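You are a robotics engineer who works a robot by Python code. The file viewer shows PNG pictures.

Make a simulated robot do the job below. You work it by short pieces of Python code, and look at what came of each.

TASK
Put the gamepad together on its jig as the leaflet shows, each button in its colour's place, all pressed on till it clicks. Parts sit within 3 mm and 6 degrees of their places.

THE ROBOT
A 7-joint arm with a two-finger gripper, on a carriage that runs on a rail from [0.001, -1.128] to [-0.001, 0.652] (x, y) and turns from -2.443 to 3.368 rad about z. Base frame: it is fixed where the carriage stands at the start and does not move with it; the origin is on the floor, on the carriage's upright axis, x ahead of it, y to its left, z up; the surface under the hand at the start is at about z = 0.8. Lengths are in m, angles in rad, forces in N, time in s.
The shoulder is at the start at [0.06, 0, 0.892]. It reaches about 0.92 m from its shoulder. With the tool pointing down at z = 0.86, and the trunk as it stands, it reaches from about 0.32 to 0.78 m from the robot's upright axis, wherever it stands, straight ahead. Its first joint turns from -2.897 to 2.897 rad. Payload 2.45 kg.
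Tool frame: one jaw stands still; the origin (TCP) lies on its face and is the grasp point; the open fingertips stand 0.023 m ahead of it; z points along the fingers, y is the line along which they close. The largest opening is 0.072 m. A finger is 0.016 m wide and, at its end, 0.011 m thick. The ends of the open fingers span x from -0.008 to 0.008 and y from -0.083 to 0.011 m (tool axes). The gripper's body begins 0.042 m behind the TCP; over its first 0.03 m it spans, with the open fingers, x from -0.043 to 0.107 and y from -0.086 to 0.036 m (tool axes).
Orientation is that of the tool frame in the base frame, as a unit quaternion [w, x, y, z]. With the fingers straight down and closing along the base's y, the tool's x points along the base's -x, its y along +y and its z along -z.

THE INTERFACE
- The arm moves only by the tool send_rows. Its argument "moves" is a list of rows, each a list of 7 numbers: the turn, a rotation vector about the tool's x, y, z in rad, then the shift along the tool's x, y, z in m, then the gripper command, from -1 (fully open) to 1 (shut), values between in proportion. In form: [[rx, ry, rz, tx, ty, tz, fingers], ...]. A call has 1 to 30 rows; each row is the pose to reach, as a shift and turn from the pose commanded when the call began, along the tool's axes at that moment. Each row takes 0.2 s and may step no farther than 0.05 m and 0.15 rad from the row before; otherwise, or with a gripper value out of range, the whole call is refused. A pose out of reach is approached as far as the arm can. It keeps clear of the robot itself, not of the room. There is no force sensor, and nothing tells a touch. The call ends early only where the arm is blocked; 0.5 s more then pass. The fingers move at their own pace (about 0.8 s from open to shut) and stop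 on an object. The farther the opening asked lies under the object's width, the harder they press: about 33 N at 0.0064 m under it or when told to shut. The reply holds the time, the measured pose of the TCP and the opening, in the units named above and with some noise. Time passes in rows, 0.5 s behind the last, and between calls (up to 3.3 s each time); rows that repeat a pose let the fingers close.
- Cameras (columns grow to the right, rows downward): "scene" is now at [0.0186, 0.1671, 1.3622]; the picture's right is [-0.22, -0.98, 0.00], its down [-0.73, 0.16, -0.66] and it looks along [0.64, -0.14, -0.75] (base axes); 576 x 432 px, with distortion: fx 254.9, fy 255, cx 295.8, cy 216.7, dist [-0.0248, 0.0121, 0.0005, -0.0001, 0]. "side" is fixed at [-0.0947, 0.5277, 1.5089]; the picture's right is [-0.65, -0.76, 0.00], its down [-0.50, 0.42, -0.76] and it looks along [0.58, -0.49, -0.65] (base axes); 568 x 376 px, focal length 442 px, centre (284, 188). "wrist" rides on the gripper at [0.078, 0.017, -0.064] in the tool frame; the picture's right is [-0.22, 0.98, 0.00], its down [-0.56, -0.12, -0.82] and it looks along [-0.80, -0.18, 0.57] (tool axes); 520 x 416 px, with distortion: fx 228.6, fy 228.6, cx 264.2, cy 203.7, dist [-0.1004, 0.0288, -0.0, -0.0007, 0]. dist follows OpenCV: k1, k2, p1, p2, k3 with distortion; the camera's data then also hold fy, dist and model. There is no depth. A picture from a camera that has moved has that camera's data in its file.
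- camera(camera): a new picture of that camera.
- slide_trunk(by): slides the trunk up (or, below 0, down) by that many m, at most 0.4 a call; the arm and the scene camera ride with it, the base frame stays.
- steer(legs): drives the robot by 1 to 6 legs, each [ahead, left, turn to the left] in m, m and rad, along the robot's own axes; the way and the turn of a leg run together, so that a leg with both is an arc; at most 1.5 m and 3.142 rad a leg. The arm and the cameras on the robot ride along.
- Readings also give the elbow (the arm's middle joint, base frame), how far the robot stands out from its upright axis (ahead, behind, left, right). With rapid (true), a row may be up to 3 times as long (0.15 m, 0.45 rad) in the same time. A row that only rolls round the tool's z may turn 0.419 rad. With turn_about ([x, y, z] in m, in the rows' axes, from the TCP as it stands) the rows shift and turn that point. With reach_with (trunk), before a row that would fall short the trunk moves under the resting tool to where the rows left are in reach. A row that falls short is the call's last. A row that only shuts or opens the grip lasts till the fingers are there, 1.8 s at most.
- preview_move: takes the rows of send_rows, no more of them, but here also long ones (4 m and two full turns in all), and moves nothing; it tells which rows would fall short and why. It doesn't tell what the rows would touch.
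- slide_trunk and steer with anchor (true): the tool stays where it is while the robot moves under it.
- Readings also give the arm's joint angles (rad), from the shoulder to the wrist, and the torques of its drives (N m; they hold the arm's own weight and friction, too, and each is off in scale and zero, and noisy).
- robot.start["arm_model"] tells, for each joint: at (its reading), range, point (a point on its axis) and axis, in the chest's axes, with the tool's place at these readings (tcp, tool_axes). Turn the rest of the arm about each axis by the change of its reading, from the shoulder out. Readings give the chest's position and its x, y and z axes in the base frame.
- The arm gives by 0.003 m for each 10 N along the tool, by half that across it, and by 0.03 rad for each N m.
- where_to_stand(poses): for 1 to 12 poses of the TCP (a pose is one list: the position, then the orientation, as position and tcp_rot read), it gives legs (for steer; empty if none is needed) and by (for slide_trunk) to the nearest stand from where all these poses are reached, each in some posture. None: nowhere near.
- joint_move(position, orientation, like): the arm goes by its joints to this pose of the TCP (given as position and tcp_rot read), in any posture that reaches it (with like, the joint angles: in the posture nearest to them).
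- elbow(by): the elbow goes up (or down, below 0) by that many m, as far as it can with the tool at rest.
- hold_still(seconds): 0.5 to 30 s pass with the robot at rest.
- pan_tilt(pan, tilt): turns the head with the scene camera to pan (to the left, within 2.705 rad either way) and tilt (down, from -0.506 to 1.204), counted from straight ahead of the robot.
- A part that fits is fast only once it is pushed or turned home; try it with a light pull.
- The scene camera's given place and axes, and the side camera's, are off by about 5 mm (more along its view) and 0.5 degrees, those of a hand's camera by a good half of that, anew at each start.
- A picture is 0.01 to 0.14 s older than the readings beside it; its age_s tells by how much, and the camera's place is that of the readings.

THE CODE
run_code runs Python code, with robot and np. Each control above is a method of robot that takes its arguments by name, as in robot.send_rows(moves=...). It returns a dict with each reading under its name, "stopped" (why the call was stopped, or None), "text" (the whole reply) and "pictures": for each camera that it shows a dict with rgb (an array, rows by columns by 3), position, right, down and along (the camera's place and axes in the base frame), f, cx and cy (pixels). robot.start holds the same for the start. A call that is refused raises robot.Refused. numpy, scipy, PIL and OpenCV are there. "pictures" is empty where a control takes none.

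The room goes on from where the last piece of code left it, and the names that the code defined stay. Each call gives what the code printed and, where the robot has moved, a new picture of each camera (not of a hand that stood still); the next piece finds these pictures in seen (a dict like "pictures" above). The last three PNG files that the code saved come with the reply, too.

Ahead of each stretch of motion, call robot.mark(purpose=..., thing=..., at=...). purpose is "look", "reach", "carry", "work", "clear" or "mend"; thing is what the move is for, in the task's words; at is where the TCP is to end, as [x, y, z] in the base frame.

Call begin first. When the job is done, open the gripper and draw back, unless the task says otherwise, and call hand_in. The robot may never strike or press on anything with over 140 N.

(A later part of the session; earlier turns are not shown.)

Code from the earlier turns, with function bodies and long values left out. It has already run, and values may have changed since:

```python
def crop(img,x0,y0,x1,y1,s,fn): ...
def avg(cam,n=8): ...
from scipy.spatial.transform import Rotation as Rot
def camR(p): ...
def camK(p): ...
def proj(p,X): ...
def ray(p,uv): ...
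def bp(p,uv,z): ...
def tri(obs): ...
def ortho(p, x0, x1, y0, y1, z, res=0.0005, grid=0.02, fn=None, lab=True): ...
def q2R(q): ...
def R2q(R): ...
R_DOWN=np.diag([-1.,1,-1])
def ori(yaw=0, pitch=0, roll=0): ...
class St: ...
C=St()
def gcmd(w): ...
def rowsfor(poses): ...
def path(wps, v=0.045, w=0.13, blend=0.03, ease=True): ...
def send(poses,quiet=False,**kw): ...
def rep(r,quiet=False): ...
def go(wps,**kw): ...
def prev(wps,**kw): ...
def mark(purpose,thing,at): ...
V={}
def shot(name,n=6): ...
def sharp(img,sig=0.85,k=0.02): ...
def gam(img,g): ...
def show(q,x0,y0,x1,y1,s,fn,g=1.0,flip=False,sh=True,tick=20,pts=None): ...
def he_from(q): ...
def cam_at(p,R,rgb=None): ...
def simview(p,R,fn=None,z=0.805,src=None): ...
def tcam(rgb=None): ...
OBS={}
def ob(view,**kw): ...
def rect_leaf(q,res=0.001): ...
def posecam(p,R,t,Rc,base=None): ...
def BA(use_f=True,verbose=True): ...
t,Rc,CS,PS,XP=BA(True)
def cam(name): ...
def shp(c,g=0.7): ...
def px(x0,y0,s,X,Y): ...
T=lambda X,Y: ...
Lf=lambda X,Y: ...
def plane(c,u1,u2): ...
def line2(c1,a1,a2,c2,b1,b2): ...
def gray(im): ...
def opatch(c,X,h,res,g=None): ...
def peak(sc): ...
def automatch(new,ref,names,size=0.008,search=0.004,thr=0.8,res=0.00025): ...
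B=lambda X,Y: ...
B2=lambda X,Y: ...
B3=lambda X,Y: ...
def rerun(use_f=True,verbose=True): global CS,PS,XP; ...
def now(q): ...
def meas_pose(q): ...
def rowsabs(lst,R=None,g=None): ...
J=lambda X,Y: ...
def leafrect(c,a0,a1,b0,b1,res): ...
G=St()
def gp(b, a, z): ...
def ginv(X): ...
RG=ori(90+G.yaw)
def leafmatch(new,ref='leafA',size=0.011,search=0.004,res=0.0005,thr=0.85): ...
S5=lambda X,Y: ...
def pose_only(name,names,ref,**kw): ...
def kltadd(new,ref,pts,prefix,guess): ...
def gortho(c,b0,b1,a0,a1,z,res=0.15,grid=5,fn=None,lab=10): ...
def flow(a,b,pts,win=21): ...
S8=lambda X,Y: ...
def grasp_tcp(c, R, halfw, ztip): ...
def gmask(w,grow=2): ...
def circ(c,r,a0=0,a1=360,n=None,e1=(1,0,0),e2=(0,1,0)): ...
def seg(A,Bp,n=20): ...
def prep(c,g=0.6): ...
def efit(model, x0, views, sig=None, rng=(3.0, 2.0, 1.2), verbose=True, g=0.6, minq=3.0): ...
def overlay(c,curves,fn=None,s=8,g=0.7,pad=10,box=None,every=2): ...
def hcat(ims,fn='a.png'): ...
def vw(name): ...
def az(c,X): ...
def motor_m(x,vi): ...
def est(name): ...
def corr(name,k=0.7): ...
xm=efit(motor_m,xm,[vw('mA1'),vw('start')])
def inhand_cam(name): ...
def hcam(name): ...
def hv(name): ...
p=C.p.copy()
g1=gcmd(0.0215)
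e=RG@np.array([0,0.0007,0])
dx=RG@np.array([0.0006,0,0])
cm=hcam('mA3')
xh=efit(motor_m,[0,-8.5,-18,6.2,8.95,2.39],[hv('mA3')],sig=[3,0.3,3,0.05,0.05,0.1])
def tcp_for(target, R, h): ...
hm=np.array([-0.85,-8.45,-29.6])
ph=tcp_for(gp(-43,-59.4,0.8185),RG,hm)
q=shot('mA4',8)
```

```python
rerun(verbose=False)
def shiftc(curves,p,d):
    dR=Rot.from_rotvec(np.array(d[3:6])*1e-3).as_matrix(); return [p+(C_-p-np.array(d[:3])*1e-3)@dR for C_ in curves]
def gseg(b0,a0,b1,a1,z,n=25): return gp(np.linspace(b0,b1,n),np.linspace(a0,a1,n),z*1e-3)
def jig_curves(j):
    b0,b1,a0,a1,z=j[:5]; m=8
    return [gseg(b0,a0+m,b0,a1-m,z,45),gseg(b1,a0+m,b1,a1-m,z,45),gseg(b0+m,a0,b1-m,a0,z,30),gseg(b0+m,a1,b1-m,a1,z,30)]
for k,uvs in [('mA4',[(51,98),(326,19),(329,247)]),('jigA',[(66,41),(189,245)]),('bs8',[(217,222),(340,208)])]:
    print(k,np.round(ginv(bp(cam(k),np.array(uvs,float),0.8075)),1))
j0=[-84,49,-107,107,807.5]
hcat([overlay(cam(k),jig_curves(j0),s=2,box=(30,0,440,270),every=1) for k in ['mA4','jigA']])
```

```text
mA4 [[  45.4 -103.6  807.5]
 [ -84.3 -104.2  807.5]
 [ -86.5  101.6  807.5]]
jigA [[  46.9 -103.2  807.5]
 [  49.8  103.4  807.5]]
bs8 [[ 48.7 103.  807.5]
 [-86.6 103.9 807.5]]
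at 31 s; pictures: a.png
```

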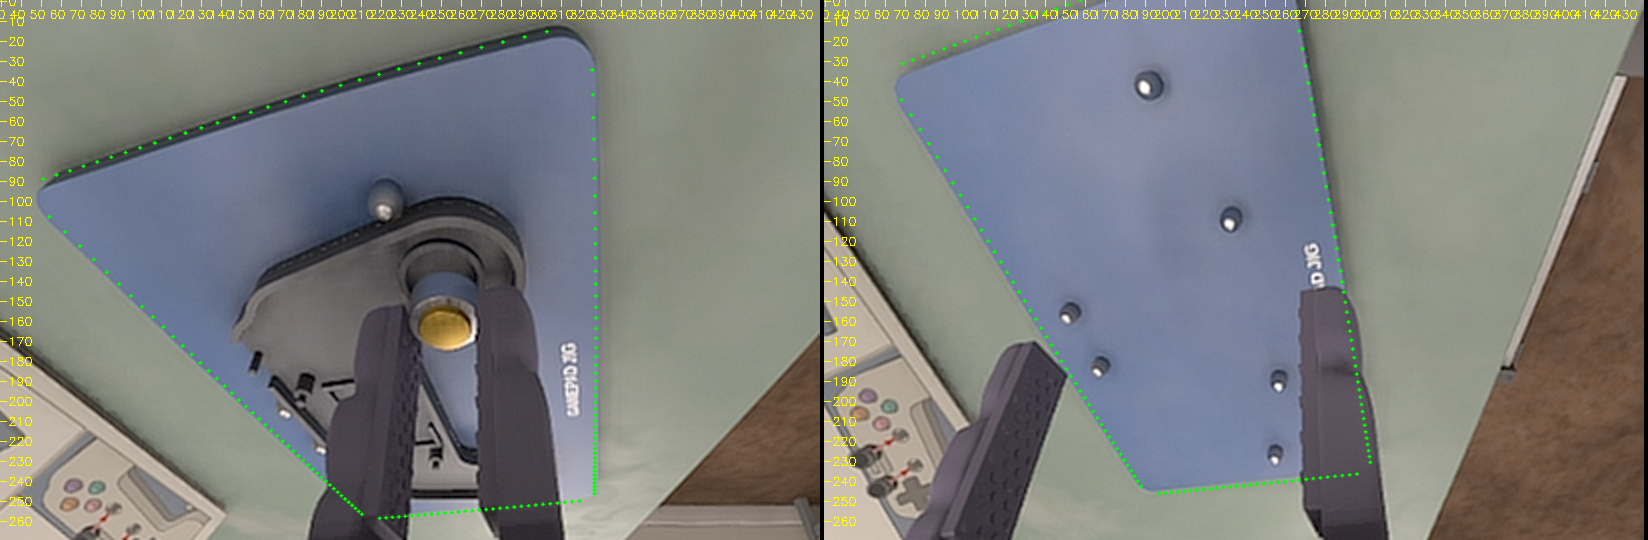

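```python
vs=['jigA','bs5','bs6','bs8','mA1','mA4']
def rotc(curves,dyaw):
    R=Rot.from_euler('z',dyaw,degrees=True).as_matrix(); o=np.array([*G.o,0]); return [o+(C_-o)@R.T for C_ in curves]
def jm(x,vi): return shiftc(rotc(jig_curves(x),x[5]),est(vs[vi])[0],x[6+6*vi:12+6*vi])
x=efit(jm,[-85.5,48.5,-104.8,104.5,807.5,0]+[0]*36,[vw(k) for k in vs],sig=[5,5,5,5,2,1]+[0.6,0.6,0.6,1.8,1.8,1.8]*6,rng=(2.0,1.5,1.2),verbose=False)
print(x[:6]); print(np.round(x[6:].reshape(-1,6),2))
JIG=x[:6].copy()
def setpose(name,d):
    p,R=est(name); LOC[name]=(p+np.array(d[:3])*1e-3,Rot.from_rotvec(np.array(d[3:6])*1e-3).as_matrix()@R)
LOC={}
def est(name): return LOC[name] if name in LOC else PS[name] if name in PS else meas_pose(V[name])
def cam(name):
    if name in('scene','side'): c=dict(CS[name]); c['rgb']=V[name]['rgb']; return c
    return cam_at(*est(name),V[name]['rgb'])
for i,k in enumerate(vs): setpose(k,x[6+6*i:12+6*i])
for k in vs:
    print(k,np.round(ginv(est(k)[0]),2),'text',np.round(ginv(bp(cam(k),OBS['jtxt'][k],JIG[4]*1e-3)),2) if k in OBS['jtxt'] else '')
rv=['bs8','mA4','bs6']
def ring_m(x,vi):
    c=gp(x[0],x[1],x[2]*1e-3); a=az(cam(rv[vi]),c)
    if rv[vi]=='mA4': return [circ(c,x[4]*1e-3,a-70,a+70),circ(c,x[3]*1e-3,a+60,a+100),circ(c,x[3]*1e-3,a-100,a-60)]
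    return [circ(c,x[4]*1e-3,a-70,a+70),circ(c,x[3]*1e-3,a+110,a+250)]
xr=efit(ring_m,[-43,-59.4,812.3,9.3,11],[vw(k) for k in rv],rng=(1.5,1.2))
def motor2(x,vi):
    c=np.array(x[:3])*1e-3; a=az(hcam('mA4'),c)
    return [circ(c,x[3]*1e-3),circ(c-[0,0,x[5]*1e-3],x[4]*1e-3,a-80,a+80),circ(c-[0,0,x[5]*1e-3],x[3]*1e-3,a-40,a+40),circ(c-[0,0,x[6]*1e-3],(x[4]-0.5)*1e-3,a-55,a+55)]
xh=efit(motor2,[-0.85,-8.45,-18.7,6.2,8.95,2.39,10.9],[hv('mA4')],sig=[3,0.5,0.6,0.1,0.1,0.2,1])
hcat([overlay(cam('mA4'),ring_m(xr,1),s=10,g=0.5,every=1),overlay(hcam('mA4'),motor2(xh,0),s=10,g=0.5),overlay(cam('bs8'),ring_m(xr,0),s=7,g=0.5)])
p4,R4=est('mA4'); print('motor axis in G',ginv(p4+R4@np.array([-xh[0],xh[1],-(xh[2]-xh[6])])*1e-3))
```

```text
[ -84.9706   51.0404 -105.3264  104.5869  807.0793    0.2199]
[[-0.1  -0.54  0.23 -0.18 -0.12  0.12]
 [ 0.06  0.04 -0.48  0.32 -0.05 -0.54]
 [ 0.03  0.22 -0.33  0.5  -0.23 -0.41]
 [ 0.1  -0.08  0.47  0.02 -0.61 -0.41]
 [-0.19  0.28 -0.12 -0.5   0.02  0.76]
 [ 0.06  0.07  0.27 -0.74 -0.54  0.4 ]]
jigA [-75.93 -22.2  895.46] text [-74.6  -16.75 807.08]
bs5 [-26.07   0.1  847.41] text [-74.66 -16.82 807.08]
bs6 [-25.74   0.28 833.27] text [-74.7  -16.53 807.08]
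bs8 [-37.22 -25.2  878.22] text [-74.8  -16.3  807.08]
mA1 [ -31.89 -169.08  840.81] text 
mA4 [-52.68 -55.95 848.  ] text [-74.81 -15.91 807.08]
fit [-43.37 -59.53 812.84   9.48  11.1 ] +- [0.06 0.13 0.27 0.07 0.1 ] n 91 med 0.22
fit [ -1.23  -8.33 -18.24   6.27   9.02   2.36  11.8 ] +- [0.48 0.16 0.51 0.07 0.08 0.14 0.24] n 79 med 0.22
motor axis in G [-44.2717 -57.1872 817.9789]
at 31 s; pictures: a.png
```

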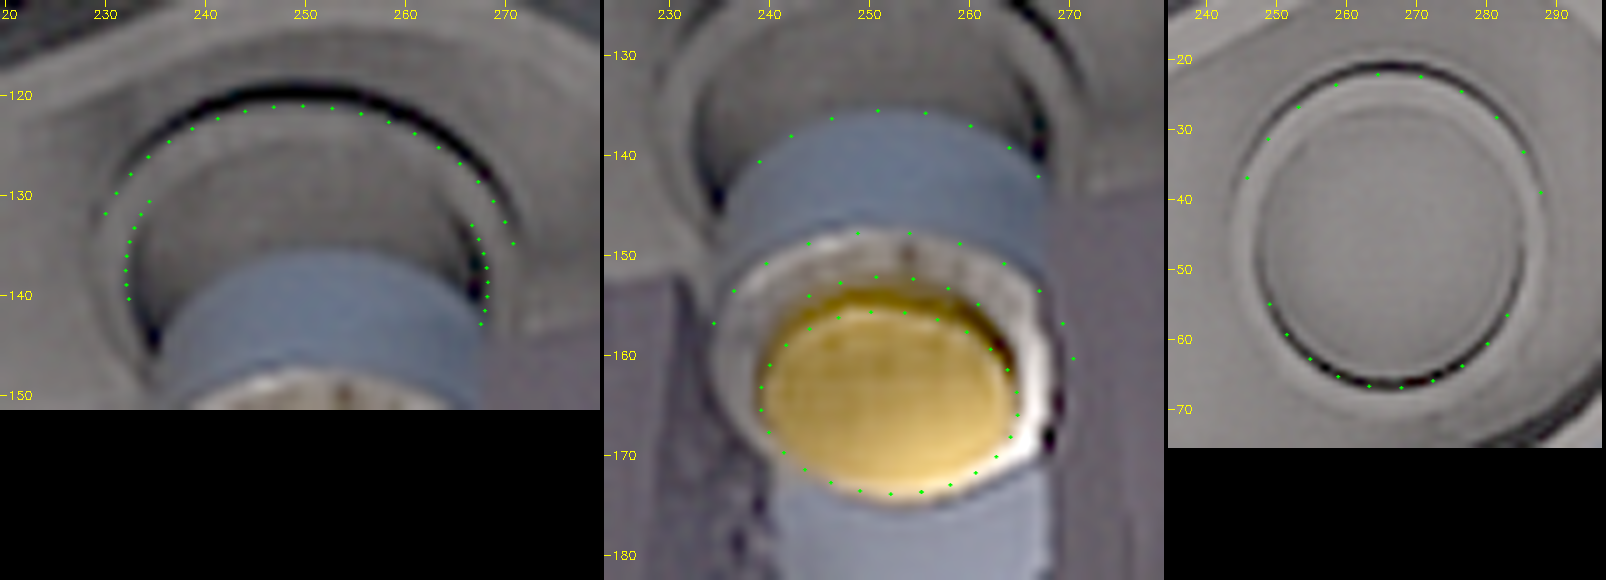

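```python
ringR=gp(xr[0],xr[1],xr[2]*1e-3)
o_new=rotc([gp(0,-0.37,0)[None]],JIG[5])[0][0][:2]; G.o=o_new; G.yaw+=JIG[5]; JIG=np.array([JIG[0],JIG[1],-104.96,104.96,JIG[4],0]); print(G.o,G.yaw,ginv(ringR))
def locate(name,extra=None,verbose=True,sp=0.8):
    LOC.pop(name,None); p=est(name)[0]
    def m(x,vi): return shiftc(jig_curves(JIG)+(extra or []),p,x)
    x=efit(m,np.zeros(6),[vw(name)],sig=[sp,sp,sp,2,2,2],rng=(4,2.5,1.5,1.2),verbose=verbose); setpose(name,x)
    p,R=est(name)
    if verbose: print(name,'tcp in G',np.round(ginv(p),2),'err to cmd',np.round(ginv(p)-ginv(V[name]['cp']),2),'rot',np.round(Rot.from_matrix(R@V[name]['cR'].T).as_rotvec()*1e3,1))
    return p,R
def held(name,h): p,R=est(name); return p+R@np.array([-h[0],h[1],-h[2]])*1e-3
hm=np.array([xh[0],xh[1],xh[2]-11.5])
d=ringR+[0,0,0.0015]-held('mA4',hm)
send(rowsabs([C.p+d*[0.8,0.8,0.4],C.p+d]))
q=shot('mA5',6); locate('mA5'); print(ginv(held('mA5',hm))-ginv(ringR))
show(q,210,100,300,190,10,'a.png',0.55,tick=10);
```

```text
[0.4642 0.3155] 15.549878906831994 [-43.5957 -58.9972 812.8419]
t 31.9 cmd [0.4315 0.2438 0.8442] dp mm [-0.6  0.4  0.2] dr mrad [ 1.6 -1.2 -1. ] w 0.0165 q [-0.13  0.49  0.59  2.   -0.62  0.89 -1.12] tau [0.1, -13.97, 1.95, -6.51, -0.08, -0.16, -0.04] chest z 0.8916
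fit [-0.29  0.47  0.65 -0.31  0.08  0.38] +- [0.14 0.06 0.18 1.33 1.71 0.87] n 117 med 0.08
mA5 tcp in G [-51.51 -59.42 844.83] err to cmd [-0.73  0.91  0.67] rot [-0.  -1.8  0.9]
[ 0.4626 -1.6948  2.2577]
at 32 s; pictures: scene, wrist, side, a.png
```

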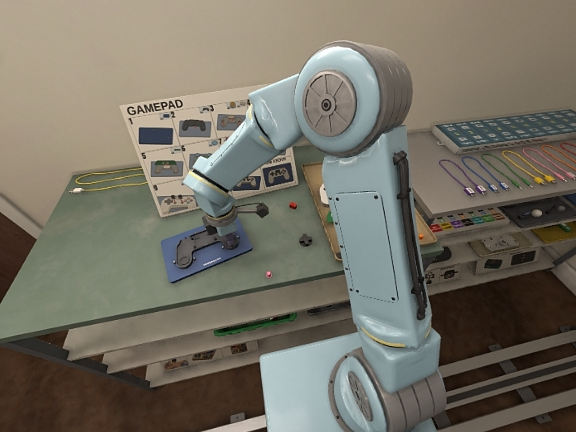

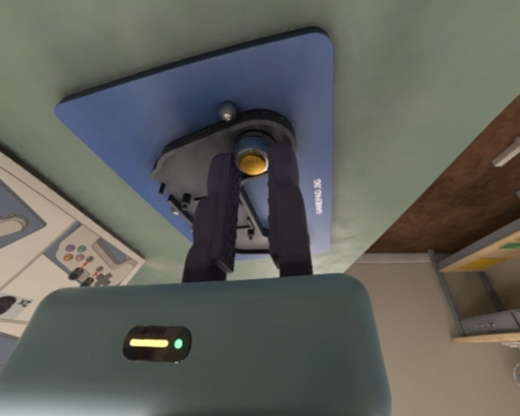

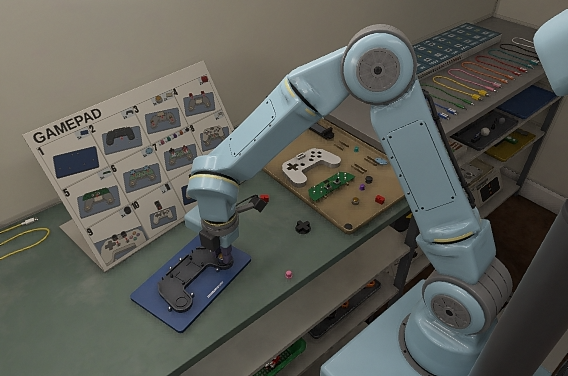

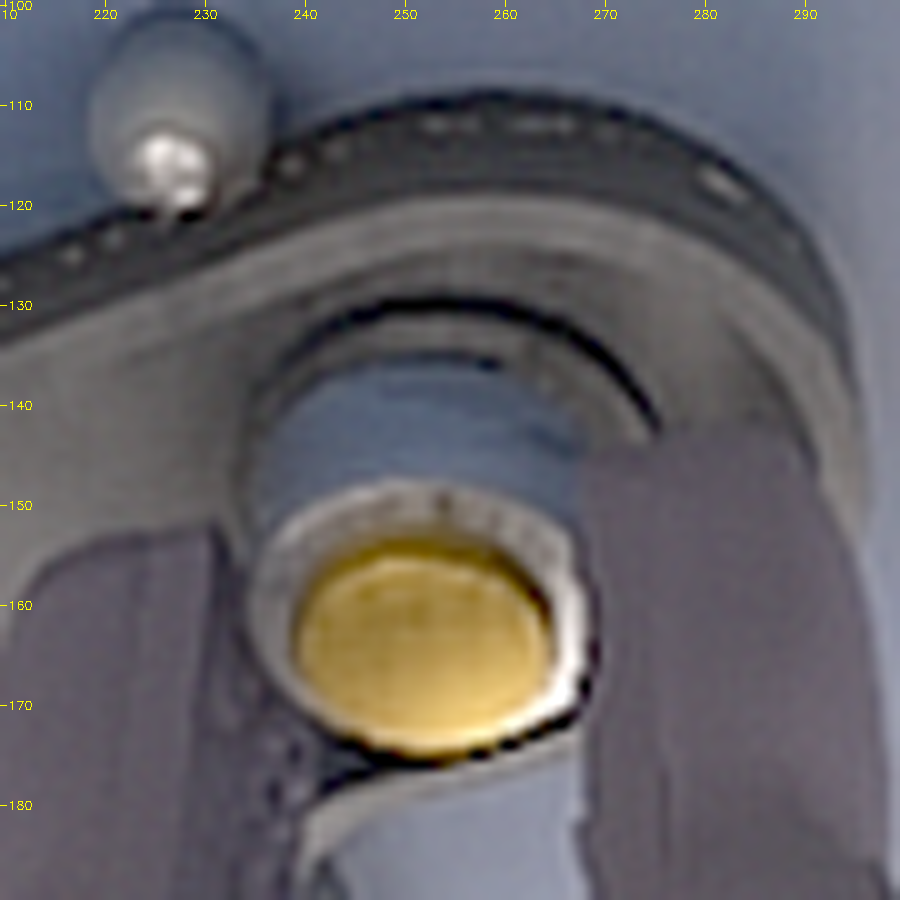

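```python
def gd(db,da,dz): return gp(db,da,dz*1e-3)-gp(0,0,0)
p=C.p.copy()
send(rowsabs([p+gd(-0.4,1.4,-0.8),p+gd(-0.4,1.4,-2.5),p+gd(-0.4,1.4,-4.6)]))
q=shot('mA6',6); locate('mA6'); print(ginv(held('mA6',hm))-ginv(ringR))
show(q,210,100,300,190,8,'a.png',0.55,tick=10);
```

```text
t 32.9 cmd [0.4307 0.245  0.8396] dp mm [-0.5  0.9  0.3] dr mrad [ 1.6 -1.2  1.8] w 0.0165 q [-0.13  0.5   0.59  2.   -0.63  0.88 -1.11] tau [0.42, -13.27, 2.2, -6.68, -0.08, -0.18, -0.05] chest z 0.8916
fit [-0.01  0.4   0.8  -0.51 -0.34  0.26] +- [0.13 0.06 0.18 1.36 1.74 0.86] n 116 med 0.07
mA6 tcp in G [-51.85 -58.19 840.59] err to cmd [-0.67  0.75  1.03] rot [ 0.6 -0.4  2.6]
[ 0.0936 -0.4194 -1.9894]
at 33 s; pictures: scene, wrist, side, a.png
```

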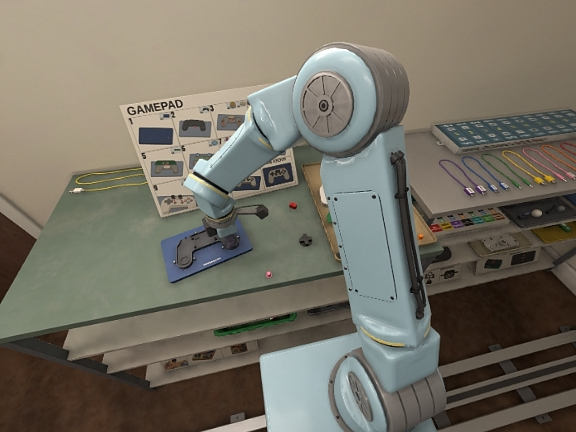

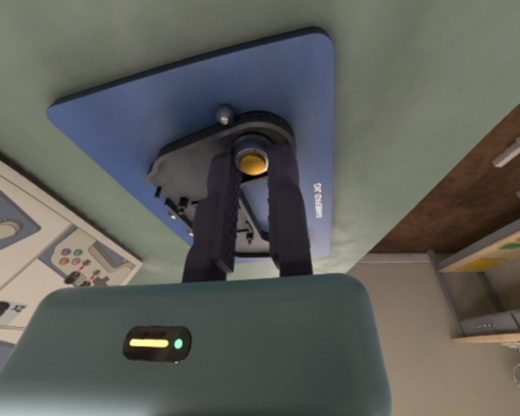

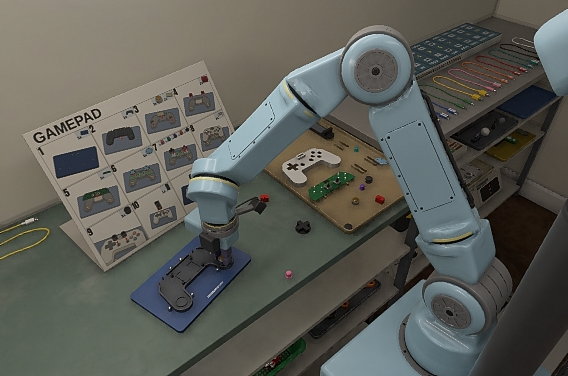

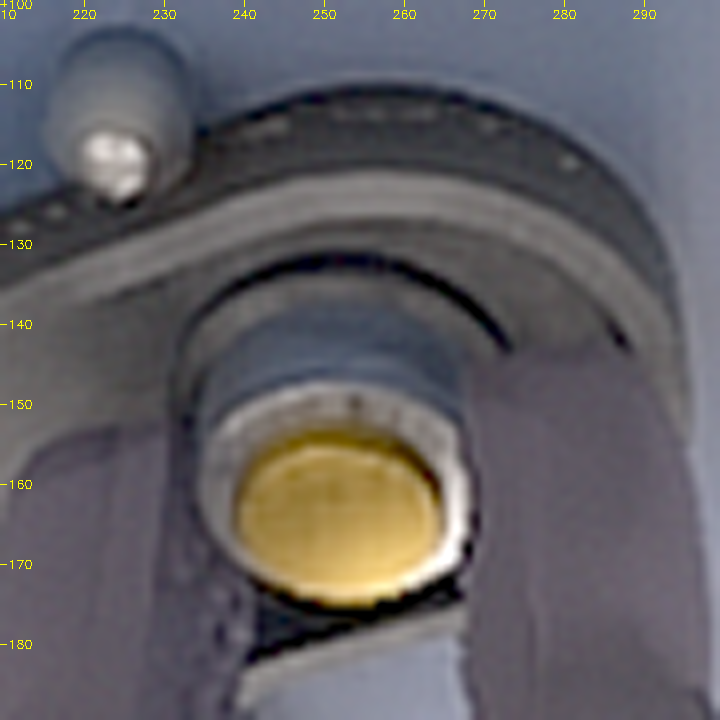

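```python
mark('work','motor',C.p)
p=C.p.copy()
send(rowsabs([p+gd(0,0.2,-2.5),p+gd(0,0.2,-5),p+gd(0,0.2,-7.5)]))
q=shot('mA7',6); locate('mA7',sp=1.5); print(ginv(held('mA7',hm))-ginv(ringR), flow('mA6','mA7',[(252,160)]))
show(q,210,100,300,190,8,'a.png',0.55,tick=10);
```

```text
t 33.8 cmd [0.4306 0.2452 0.8321] dp mm [-0.4  0.7  7.6] dr mrad [ 3.2 -2.4  3.4] w 0.0160 q [-0.14  0.5   0.59  2.   -0.63  0.87 -1.11] tau [0.41, -6.6, -0.97, -2.55, -0.27, -0.67, 0.01] chest z 0.8933
fit [-0.4  -0.09  0.58 -0.73  0.08 -0.11] +- [0.13 0.06 0.18 1.36 1.77 0.86] n 117 med 0.09
mA7 tcp in G [-51.88 -58.18 840.41] err to cmd [-0.7   0.55  8.35] rot [ 1.8 -3.5  2.5]
[ 0.1567 -0.4071 -2.1462] [[0.13 0.  ]]
at 34 s; pictures: scene, wrist, side, a.png
```

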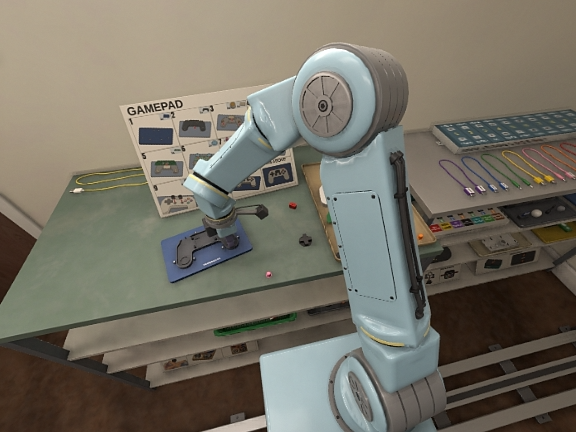

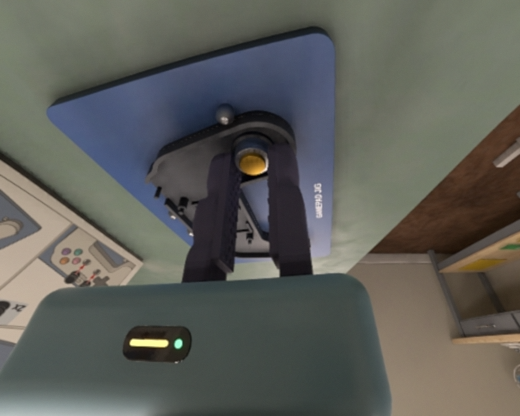

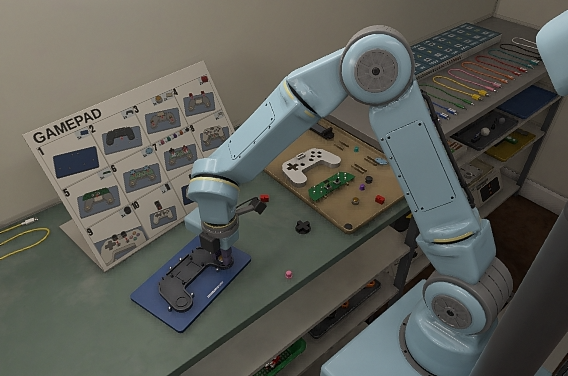

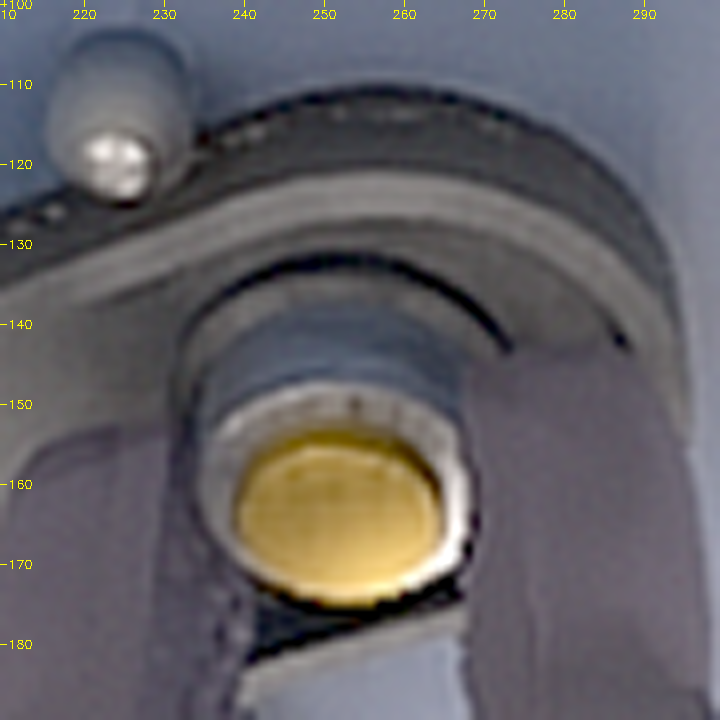

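```python
send(rowsabs([p+gd(0,0.2,-2),p+gd(0,0.2,2.2)]))
q=shot('mA8',6); locate('mA8',sp=1.5); print(ginv(held('mA8',hm))-ginv(ringR))
print('motor, wall, far corner, trigger pin, text, jig pin',flow('mA7','mA8',[(252,160),(270,122),(150,176),(158,191),(319,200),(224,115)],15))
show(q,210,100,300,190,8,'a.png',0.55,tick=10);
```

```text
t 34.7 cmd [0.4306 0.2452 0.8418] dp mm [ 0.9  0.1 -1.8] dr mrad [ 2.  -4.   0.6] w 0.0163 q [-0.13  0.49  0.59  2.   -0.62  0.88 -1.12] tau [0.98, -14.8, 2.1, -6.69, -0.08, -0.02, -0.13] chest z 0.8908
fit [ 0.36  0.22  0.67 -0.23  0.05  0.54] +- [0.14 0.06 0.18 1.34 1.78 0.9 ] n 117 med 0.07
mA8 tcp in G [-51.05 -58.5  841.7 ] err to cmd [ 0.13  0.23 -0.06] rot [ 0.2 -1.2  1.2]
[ 0.9095 -0.7589 -0.8711]
motor, wall, far corner, trigger pin, text, jig pin [[-0.02  0.04]
 [ 0.3  -1.46]
 [ 1.67 -1.09]
 [ 1.56 -1.17]
 [ 1.01 -1.45]
 [ 2.21 -1.34]]
at 35 s; pictures: scene, wrist, side, a.png
```

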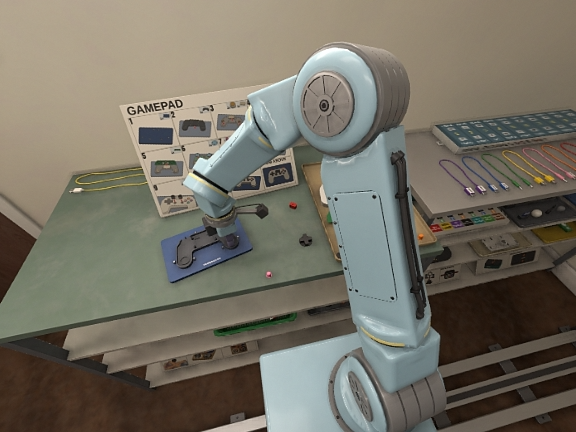

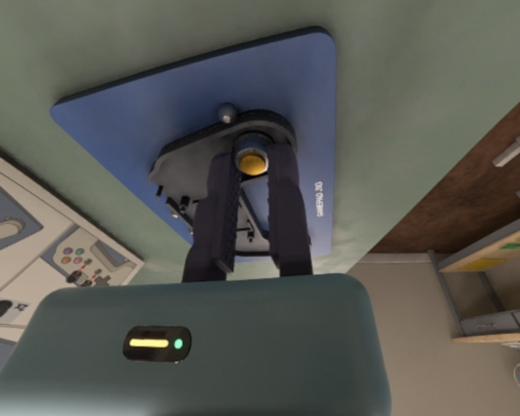

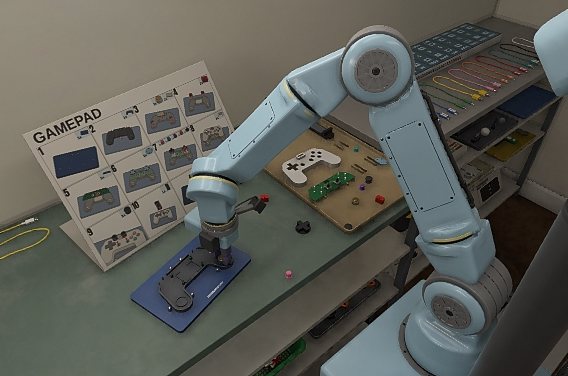

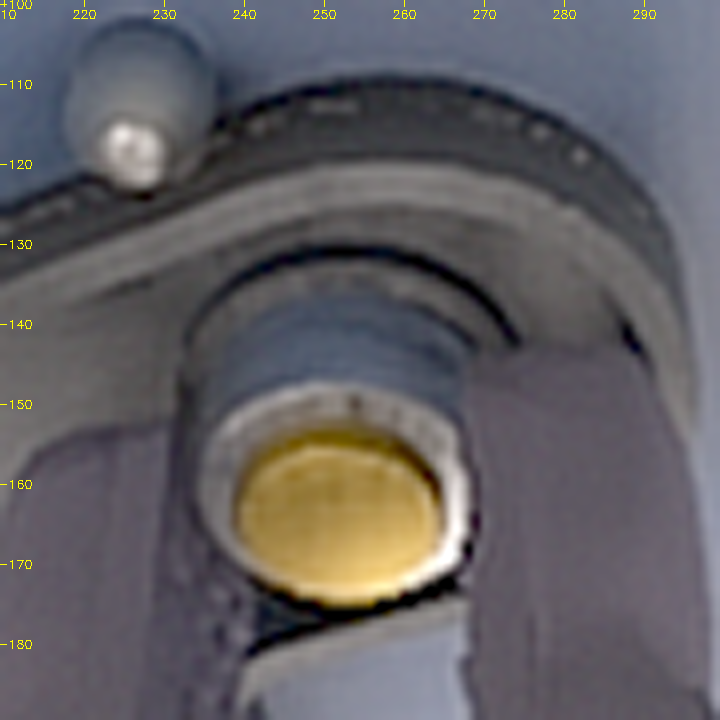

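```python
send(rowsabs([p+gd(-0.2,0.3,-2),p+gd(-0.2,0.3,-7),p+gd(-0.2,0.3,-11.5),p+gd(-0.2,0.3,-14.5)]))
q=shot('mA9',4); locate('mA9',sp=1.5); print(ginv(held('mA9',hm))-ginv(ringR), flow('mA6','mA9',[(252,160)]))
send(rowsabs([p+gd(-0.3,0.4,-7),p+gd(-0.5,0.5,-1),p+gd(-0.6,0.6,2.2)]))
q=shot('mA10',6); locate('mA10',sp=1.5); print(ginv(held('mA10',hm))-ginv(ringR))
print('motor, wall, far corner, trigger pin, text, jig pin',flow('mA7','mA10',[(252,160),(270,122),(150,176),(158,191),(319,200),(224,115)],15))
hcat([show(V[k],210,100,300,190,7,None,0.55,tick=10) for k in ('mA9','mA10')])
```

```text
t 35.7 cmd [0.4304 0.2453 0.8251] dp mm [-0.5 -0.3 15.4] dr mrad [  4.3 -10.8   0.6] w 0.0163 q [-0.14  0.5   0.58  2.   -0.63  0.86 -1.1 ] tau [-0.92, -0.44, -1.86, 2.24, -0.02, -0.79, 0.1] chest z 0.8929
fit [ 0.79  0.38 -0.22 -0.78  0.11 -0.42] +- [0.14 0.06 0.18 1.35 1.77 0.86] n 117 med 0.07
mA9 tcp in G [-51.66 -58.16 840.12] err to cmd [-0.28  0.47 15.06] rot [  2.8 -10.    1.6]
[ 0.5748 -0.4176 -2.3772] [[-0.11  0.33]]
t 36.7 cmd [0.43   0.2455 0.8418] dp mm [ 0.1  0.2 -0.1] dr mrad [ 1.6 -1.2  0.6] w 0.0163 q [-0.14  0.49  0.59  2.   -0.62  0.88 -1.11] tau [1.2, -13.95, 2.33, -6.97, 0.0, -0.02, -0.12] chest z 0.8912
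fit [-0.31  0.49  0.08 -0.38  0.13  0.43] +- [0.14 0.06 0.18 1.35 1.78 0.88] n 117 med 0.07
mA10 tcp in G [-52.31 -57.62 841.48] err to cmd [-0.53  0.71 -0.28] rot [-0.2 -1.1  1.6]
[-0.355   0.1113 -1.0977]
motor, wall, far corner, trigger pin, text, jig pin [[-0.38  0.49]
 [-0.76 -1.65]
 [-0.19 -1.82]
 [-0.4  -1.29]
 [-0.9  -1.54]
 [-1.42 -2.01]]
at 37 s; pictures: scene, wrist, side, a.png
```

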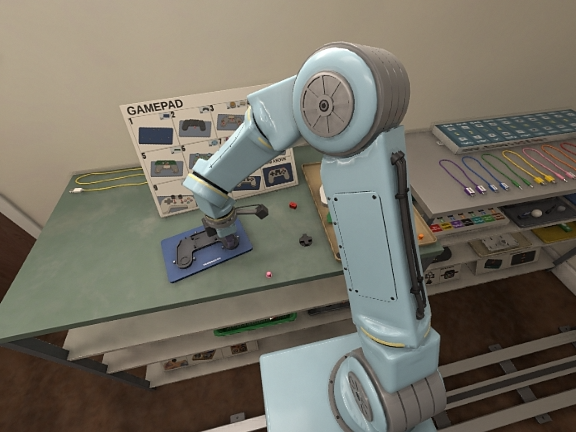

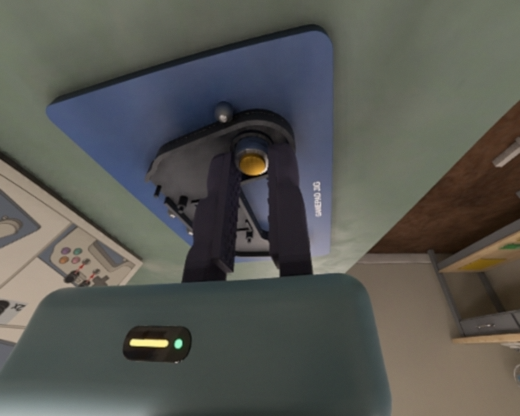

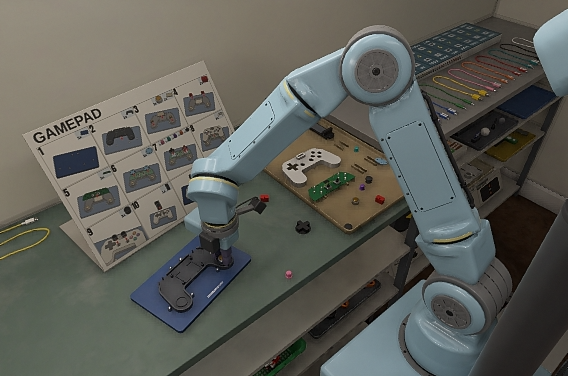

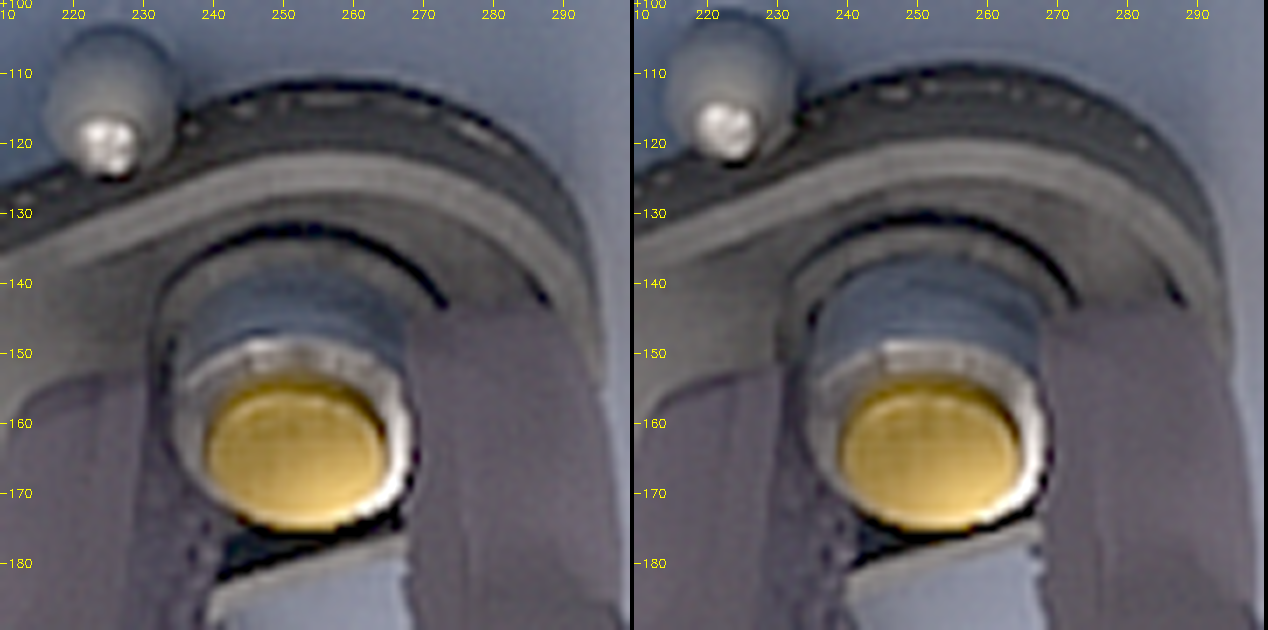

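```python
mB=bp(cam('start'),np.array([288.6,36.0]),0.8135); print(mB)
RG=ori(90+G.yaw)
mark('clear','motor',C.p+[0,0,0.03])
g1=gcmd(0.022); p0=p+gd(-0.4,0.5,0)
send(rowsabs([p0+gd(0,0,-1),[*(p0+gd(0,0,-0.6)),g1],[*(p0+gd(-1,0,0.5)),g1]]))
pm=grasp_tcp(mB,RG,0.0125,0.821)
mark('reach','motor',grasp_tcp(mB,RG,0.010,0.8085))
go([(C.p+[0,0,0.03],None,None),(pm+[0,0.02,0.03],RG,gcmd(0.026)),(pm,RG,None)],blend=0.025)
q=shot('mB1',8); now(q)
def motor_fit(names,X0,sz=0.5):
    cs=[cam(n) for n in names]
    def m(x,vi):
        c=np.array(x[:3])*1e-3; a=az(cs[vi],c)
        return [circ(c,x[3]*1e-3),circ(c-[0,0,x[5]*1e-3],x[4]*1e-3,a-110,a+110)]+([circ(c-[0,0,x[5]*1e-3],x[3]*1e-3,a-40,a+40)] if vi==0 else [])
    x=efit(m,[*(X0*1e3),6.25,9.0,2.38],[vw(n) for n in names],sig=[5,5,sz,0.04,0.04,0.1]); return x,m
show(q,190,80,330,200,6,'a.png',0.7,tick=10);
```

```text
[ 0.3886 -0.0955  0.8135]
t 37.8 cmd [0.4292 0.2452 0.8401] dp mm [0.2 0.  0.5] dr mrad [ 1.6 -1.2  0.6] w 0.0224 q [-0.14  0.49  0.59  2.   -0.62  0.88 -1.11] tau [0.96, -14.5, 2.13, -6.25, -0.05, -0.06, -0.14] chest z 0.8913
t 40.3 cmd [ 0.3765 -0.0988  0.844 ] dp mm [1.3 0.7 2. ] dr mrad [ 2.  -4.  -4.8] w 0.0266 q [ 0.77  0.25  0.53  2.36 -0.4   0.67 -2.07] tau [0.26, -9.96, 0.02, -5.39, -0.03, -0.16, -0.01] chest z 0.8922
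picture reading dp [-1.1  0.8  0.6] dr [ 0.3 -3.  -3.6]
at 40 s; pictures: scene, wrist, side, a.png
```

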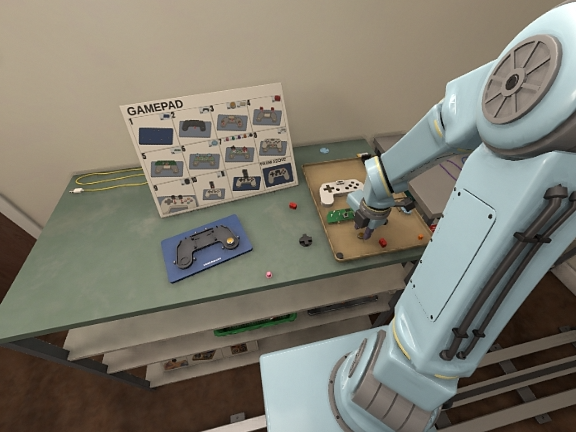

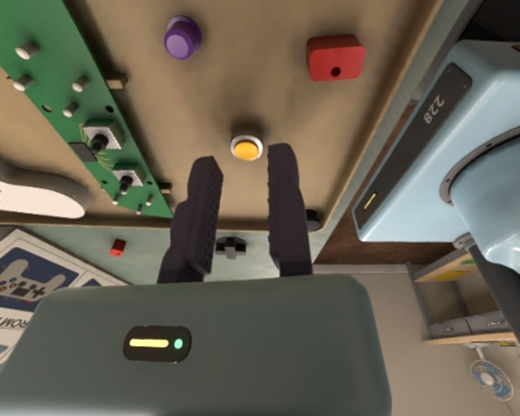

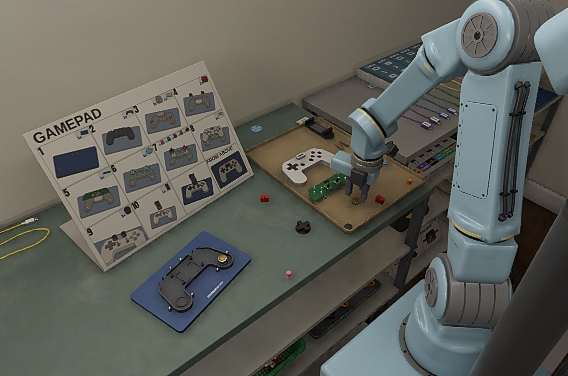

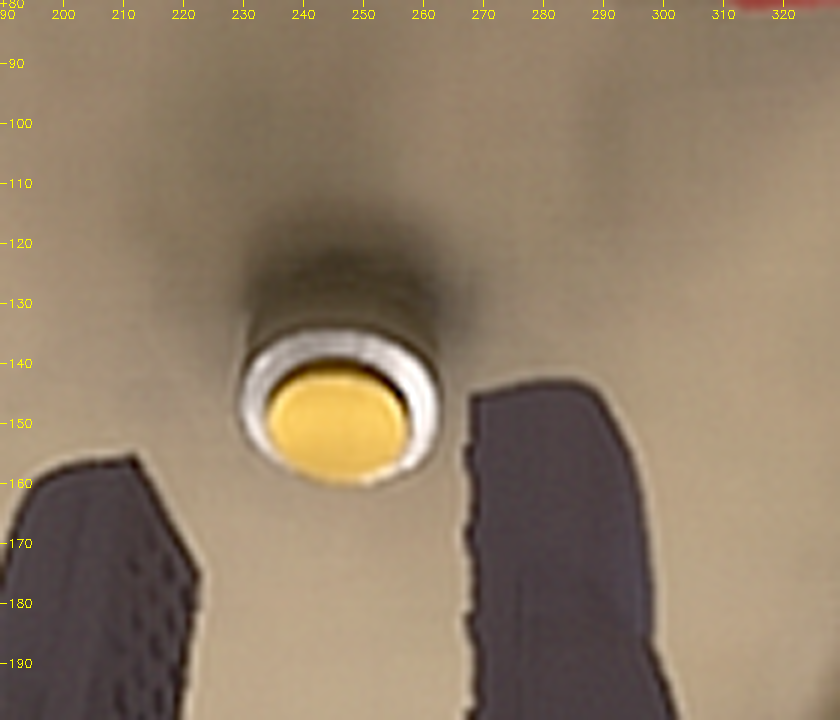

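```python
xb,m=motor_fit(['mB1','start'],bp(cam('mB1'),np.array([245.7,150.3]),0.8138),sz=0.7)
print(corr('mB1')*1e3)
p=grasp_tcp(xb[:2]*1e-3,RG,0.0100,(xb[2]-xb[5])*1e-3-0.0026)+corr('mB1')
send(rowsabs([p+[0,0,0.005],p,[*p,1.0]]))
q=shot('mB2',6); now(q)
xh=efit(motor_m,[0,-8.5,-18,6.25,9.0,2.38],[hv('mB2')],sig=[3,0.3,1,0.03,0.03,0.1])
```

```text
fit [388.42 -95.48 814.48   6.24   8.97   2.33] +- [0.08 0.15 0.19 0.03 0.04 0.08] n 155 med 0.17
[ 0.106  -0.2811 -0.4121]
t 41.8 cmd [ 0.3789 -0.0984  0.8321] dp mm [1.1 0.5 1.2] dr mrad [-0.8 -4.4 -4.8] w 0.0163 q [ 0.74  0.28  0.51  2.36 -0.43  0.63 -2.02] tau [0.52, -9.87, 0.34, -5.76, 0.03, -0.12, -0.08] chest z 0.8922
picture reading dp [0.5 1.4 0.9] dr [-1.8 -3.  -5.1]
fit [  0.52  -8.41 -17.86   6.25   9.     2.35] +- [0.56 0.17 0.59 0.03 0.03 0.09] n 61 med 0.25
at 42 s; pictures: scene, wrist, side
```

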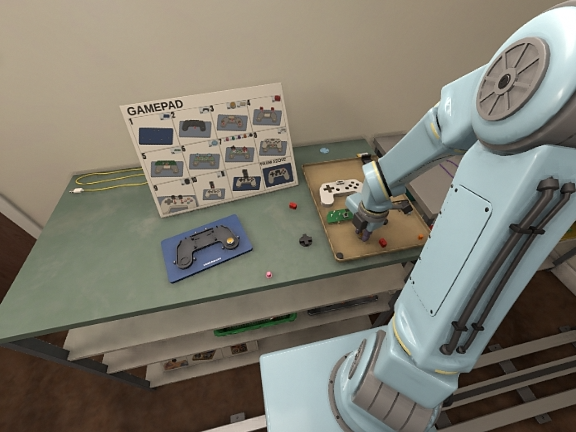

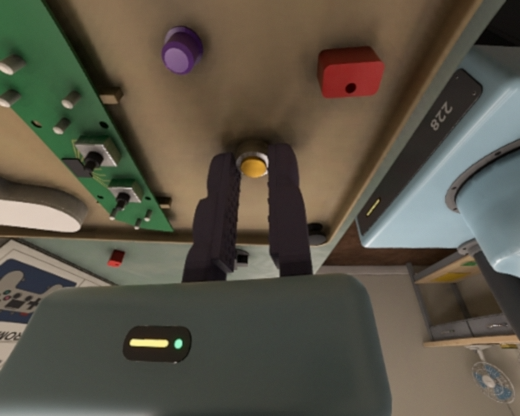

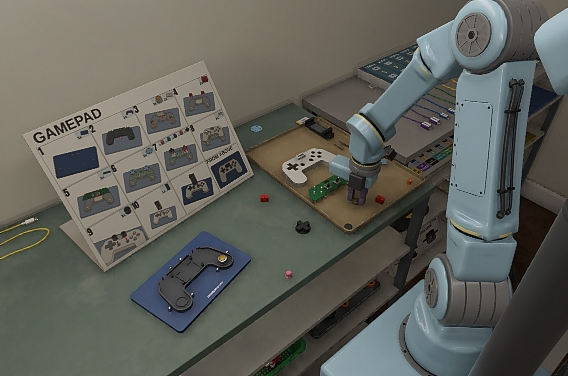

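```python
hm=np.array([xh[0],xh[1],xh[2]-11.5])
ringL=gp(-43.5,59.3,0.8128)
ph=tcp_for(ringL+[0,0,0.003],RG,hm)
mark('carry','motor',tcp_for(ringL-[0,0,0.002],RG,hm))
go([(C.p+[0,0,0.04],None,None),(ph+[0,-0.01,0.028],None,None),(ph+[0,0,0.008],None,None),(ph,None,None)],blend=0.025)
q=shot('mB3',8); locate('mB3',sp=1.2)
rv=['mB3']
def ring_m(x,vi):
    c=gp(x[0],x[1],x[2]*1e-3); a=az(cam(rv[vi]),c)
    return [circ(c,x[4]*1e-3,a-70,a+70)]
xr=efit(ring_m,[-43.5,59.3,812.8,9.45,11.1],[vw(k) for k in rv],sig=[2,2,0.1,0.05,0.05],rng=(1.5,1.2))
xh=efit(motor2,[*xh[:3],6.25,9.0,2.38,11.8],[hv('mB3')],sig=[3,0.5,0.6,0.04,0.04,0.1,0.2]); hm=np.array([xh[0],xh[1],xh[2]-11.5])
print(ginv(held('mB3',hm)))
overlay(cam('mB3'),ring_m(xr,0),'a.png',s=8,g=0.55,box=(205,100,305,190),every=1);
```

```text
t 44.9 cmd [0.3984 0.3583 0.8452] dp mm [ 1.5 -1.1 -0.6] dr mrad [-0.8 -4.4 -4.8] w 0.0163 q [-0.38  0.59  0.61  1.82 -0.7   1.   -0.91] tau [1.17, -16.07, 3.27, -6.63, -0.04, -0.14, -0.05] chest z 0.8922
fit [ 0.97  0.07  0.47  0.66 -0.15 -1.04] +- [0.16 0.32 0.18 1.68 1.77 1.52] n 59 med 0.07
mB3 tcp in G [-50.56  58.26 845.51] err to cmd [ 1.35 -0.51  0.34] rot [ 0.3 -3.4 -3.4]
fit [-44.    58.23 812.8    9.45  11.1 ] +- [0.28 0.16 0.1  0.05 0.05] n 11 med 0.16
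fit [  0.63  -8.39 -17.94   6.25   9.     2.36  11.7 ] +- [0.42 0.16 0.44 0.04 0.04 0.09 0.15] n 74 med 0.24
[-42.0679  58.8462 816.0902]
at 45 s; pictures: scene, wrist, side, a.png
```

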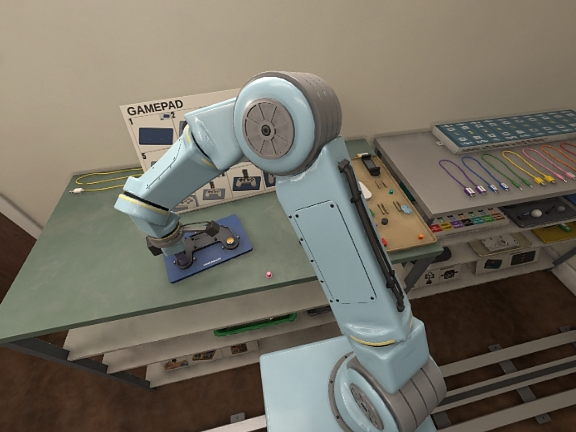

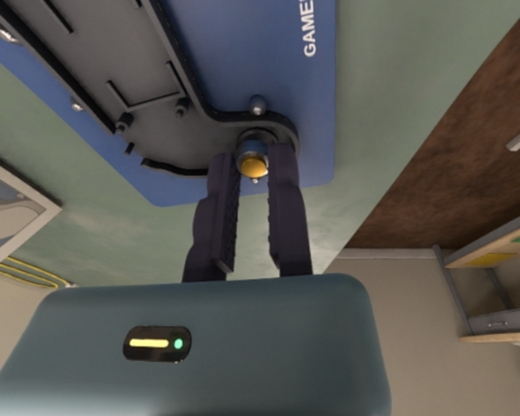

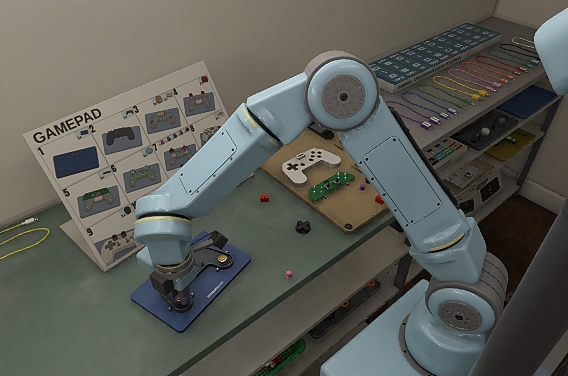

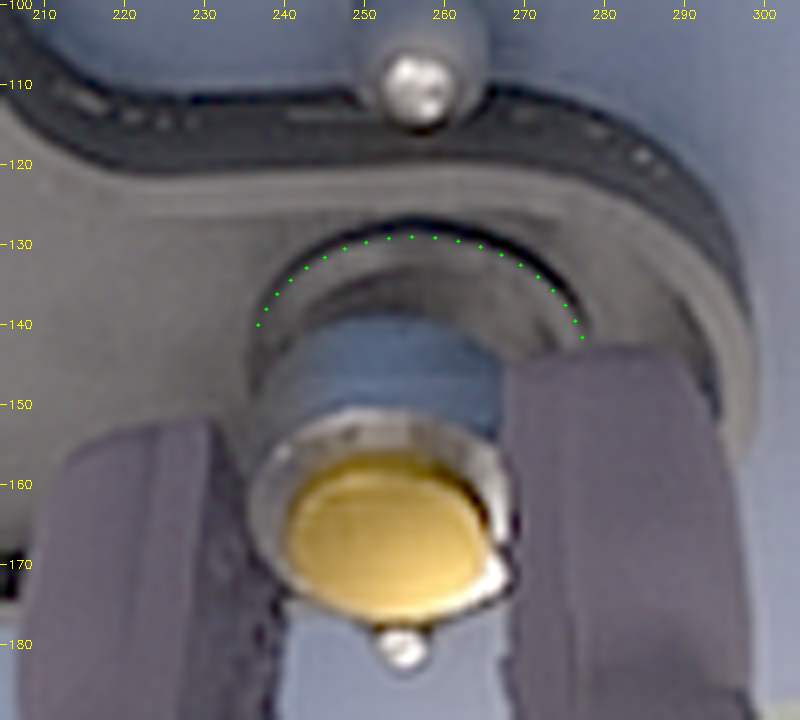

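```python
ringL=gp(xr[0],xr[1],0.8128)
p=C.p+gd(-1.7,-0.5,0)
send(rowsabs([p+gd(0,0,-1),p+gd(0,0,-3),p+gd(0,0,-5.8)]))
q=shot('mB4',6); locate('mB4',sp=1.2); print(ginv(held('mB4',hm))-ginv(ringL))
show(q,205,100,305,190,7,'a.png',0.55,tick=10);
```

```text
t 45.8 cmd [0.3969 0.3573 0.8394] dp mm [-0.  -0.7  0.6] dr mrad [ 0.8 -5.6 -4.8] w 0.0160 q [-0.38  0.59  0.6   1.84 -0.71  0.98 -0.89] tau [0.76, -14.59, 2.76, -6.44, 0.05, 0.0, -0.12] chest z 0.8923
fit [-0.19 -0.49  0.82  0.39 -0.28  0.24] +- [0.15 0.34 0.19 1.69 1.78 1.57] n 59 med 0.08
mB4 tcp in G [-53.99  57.7  840.46] err to cmd [-0.38 -0.57  1.09] rot [ 0.5 -4.6 -3.3]
[-1.4614  0.0508 -1.751 ]
at 46 s; pictures: scene, wrist, side, a.png
```

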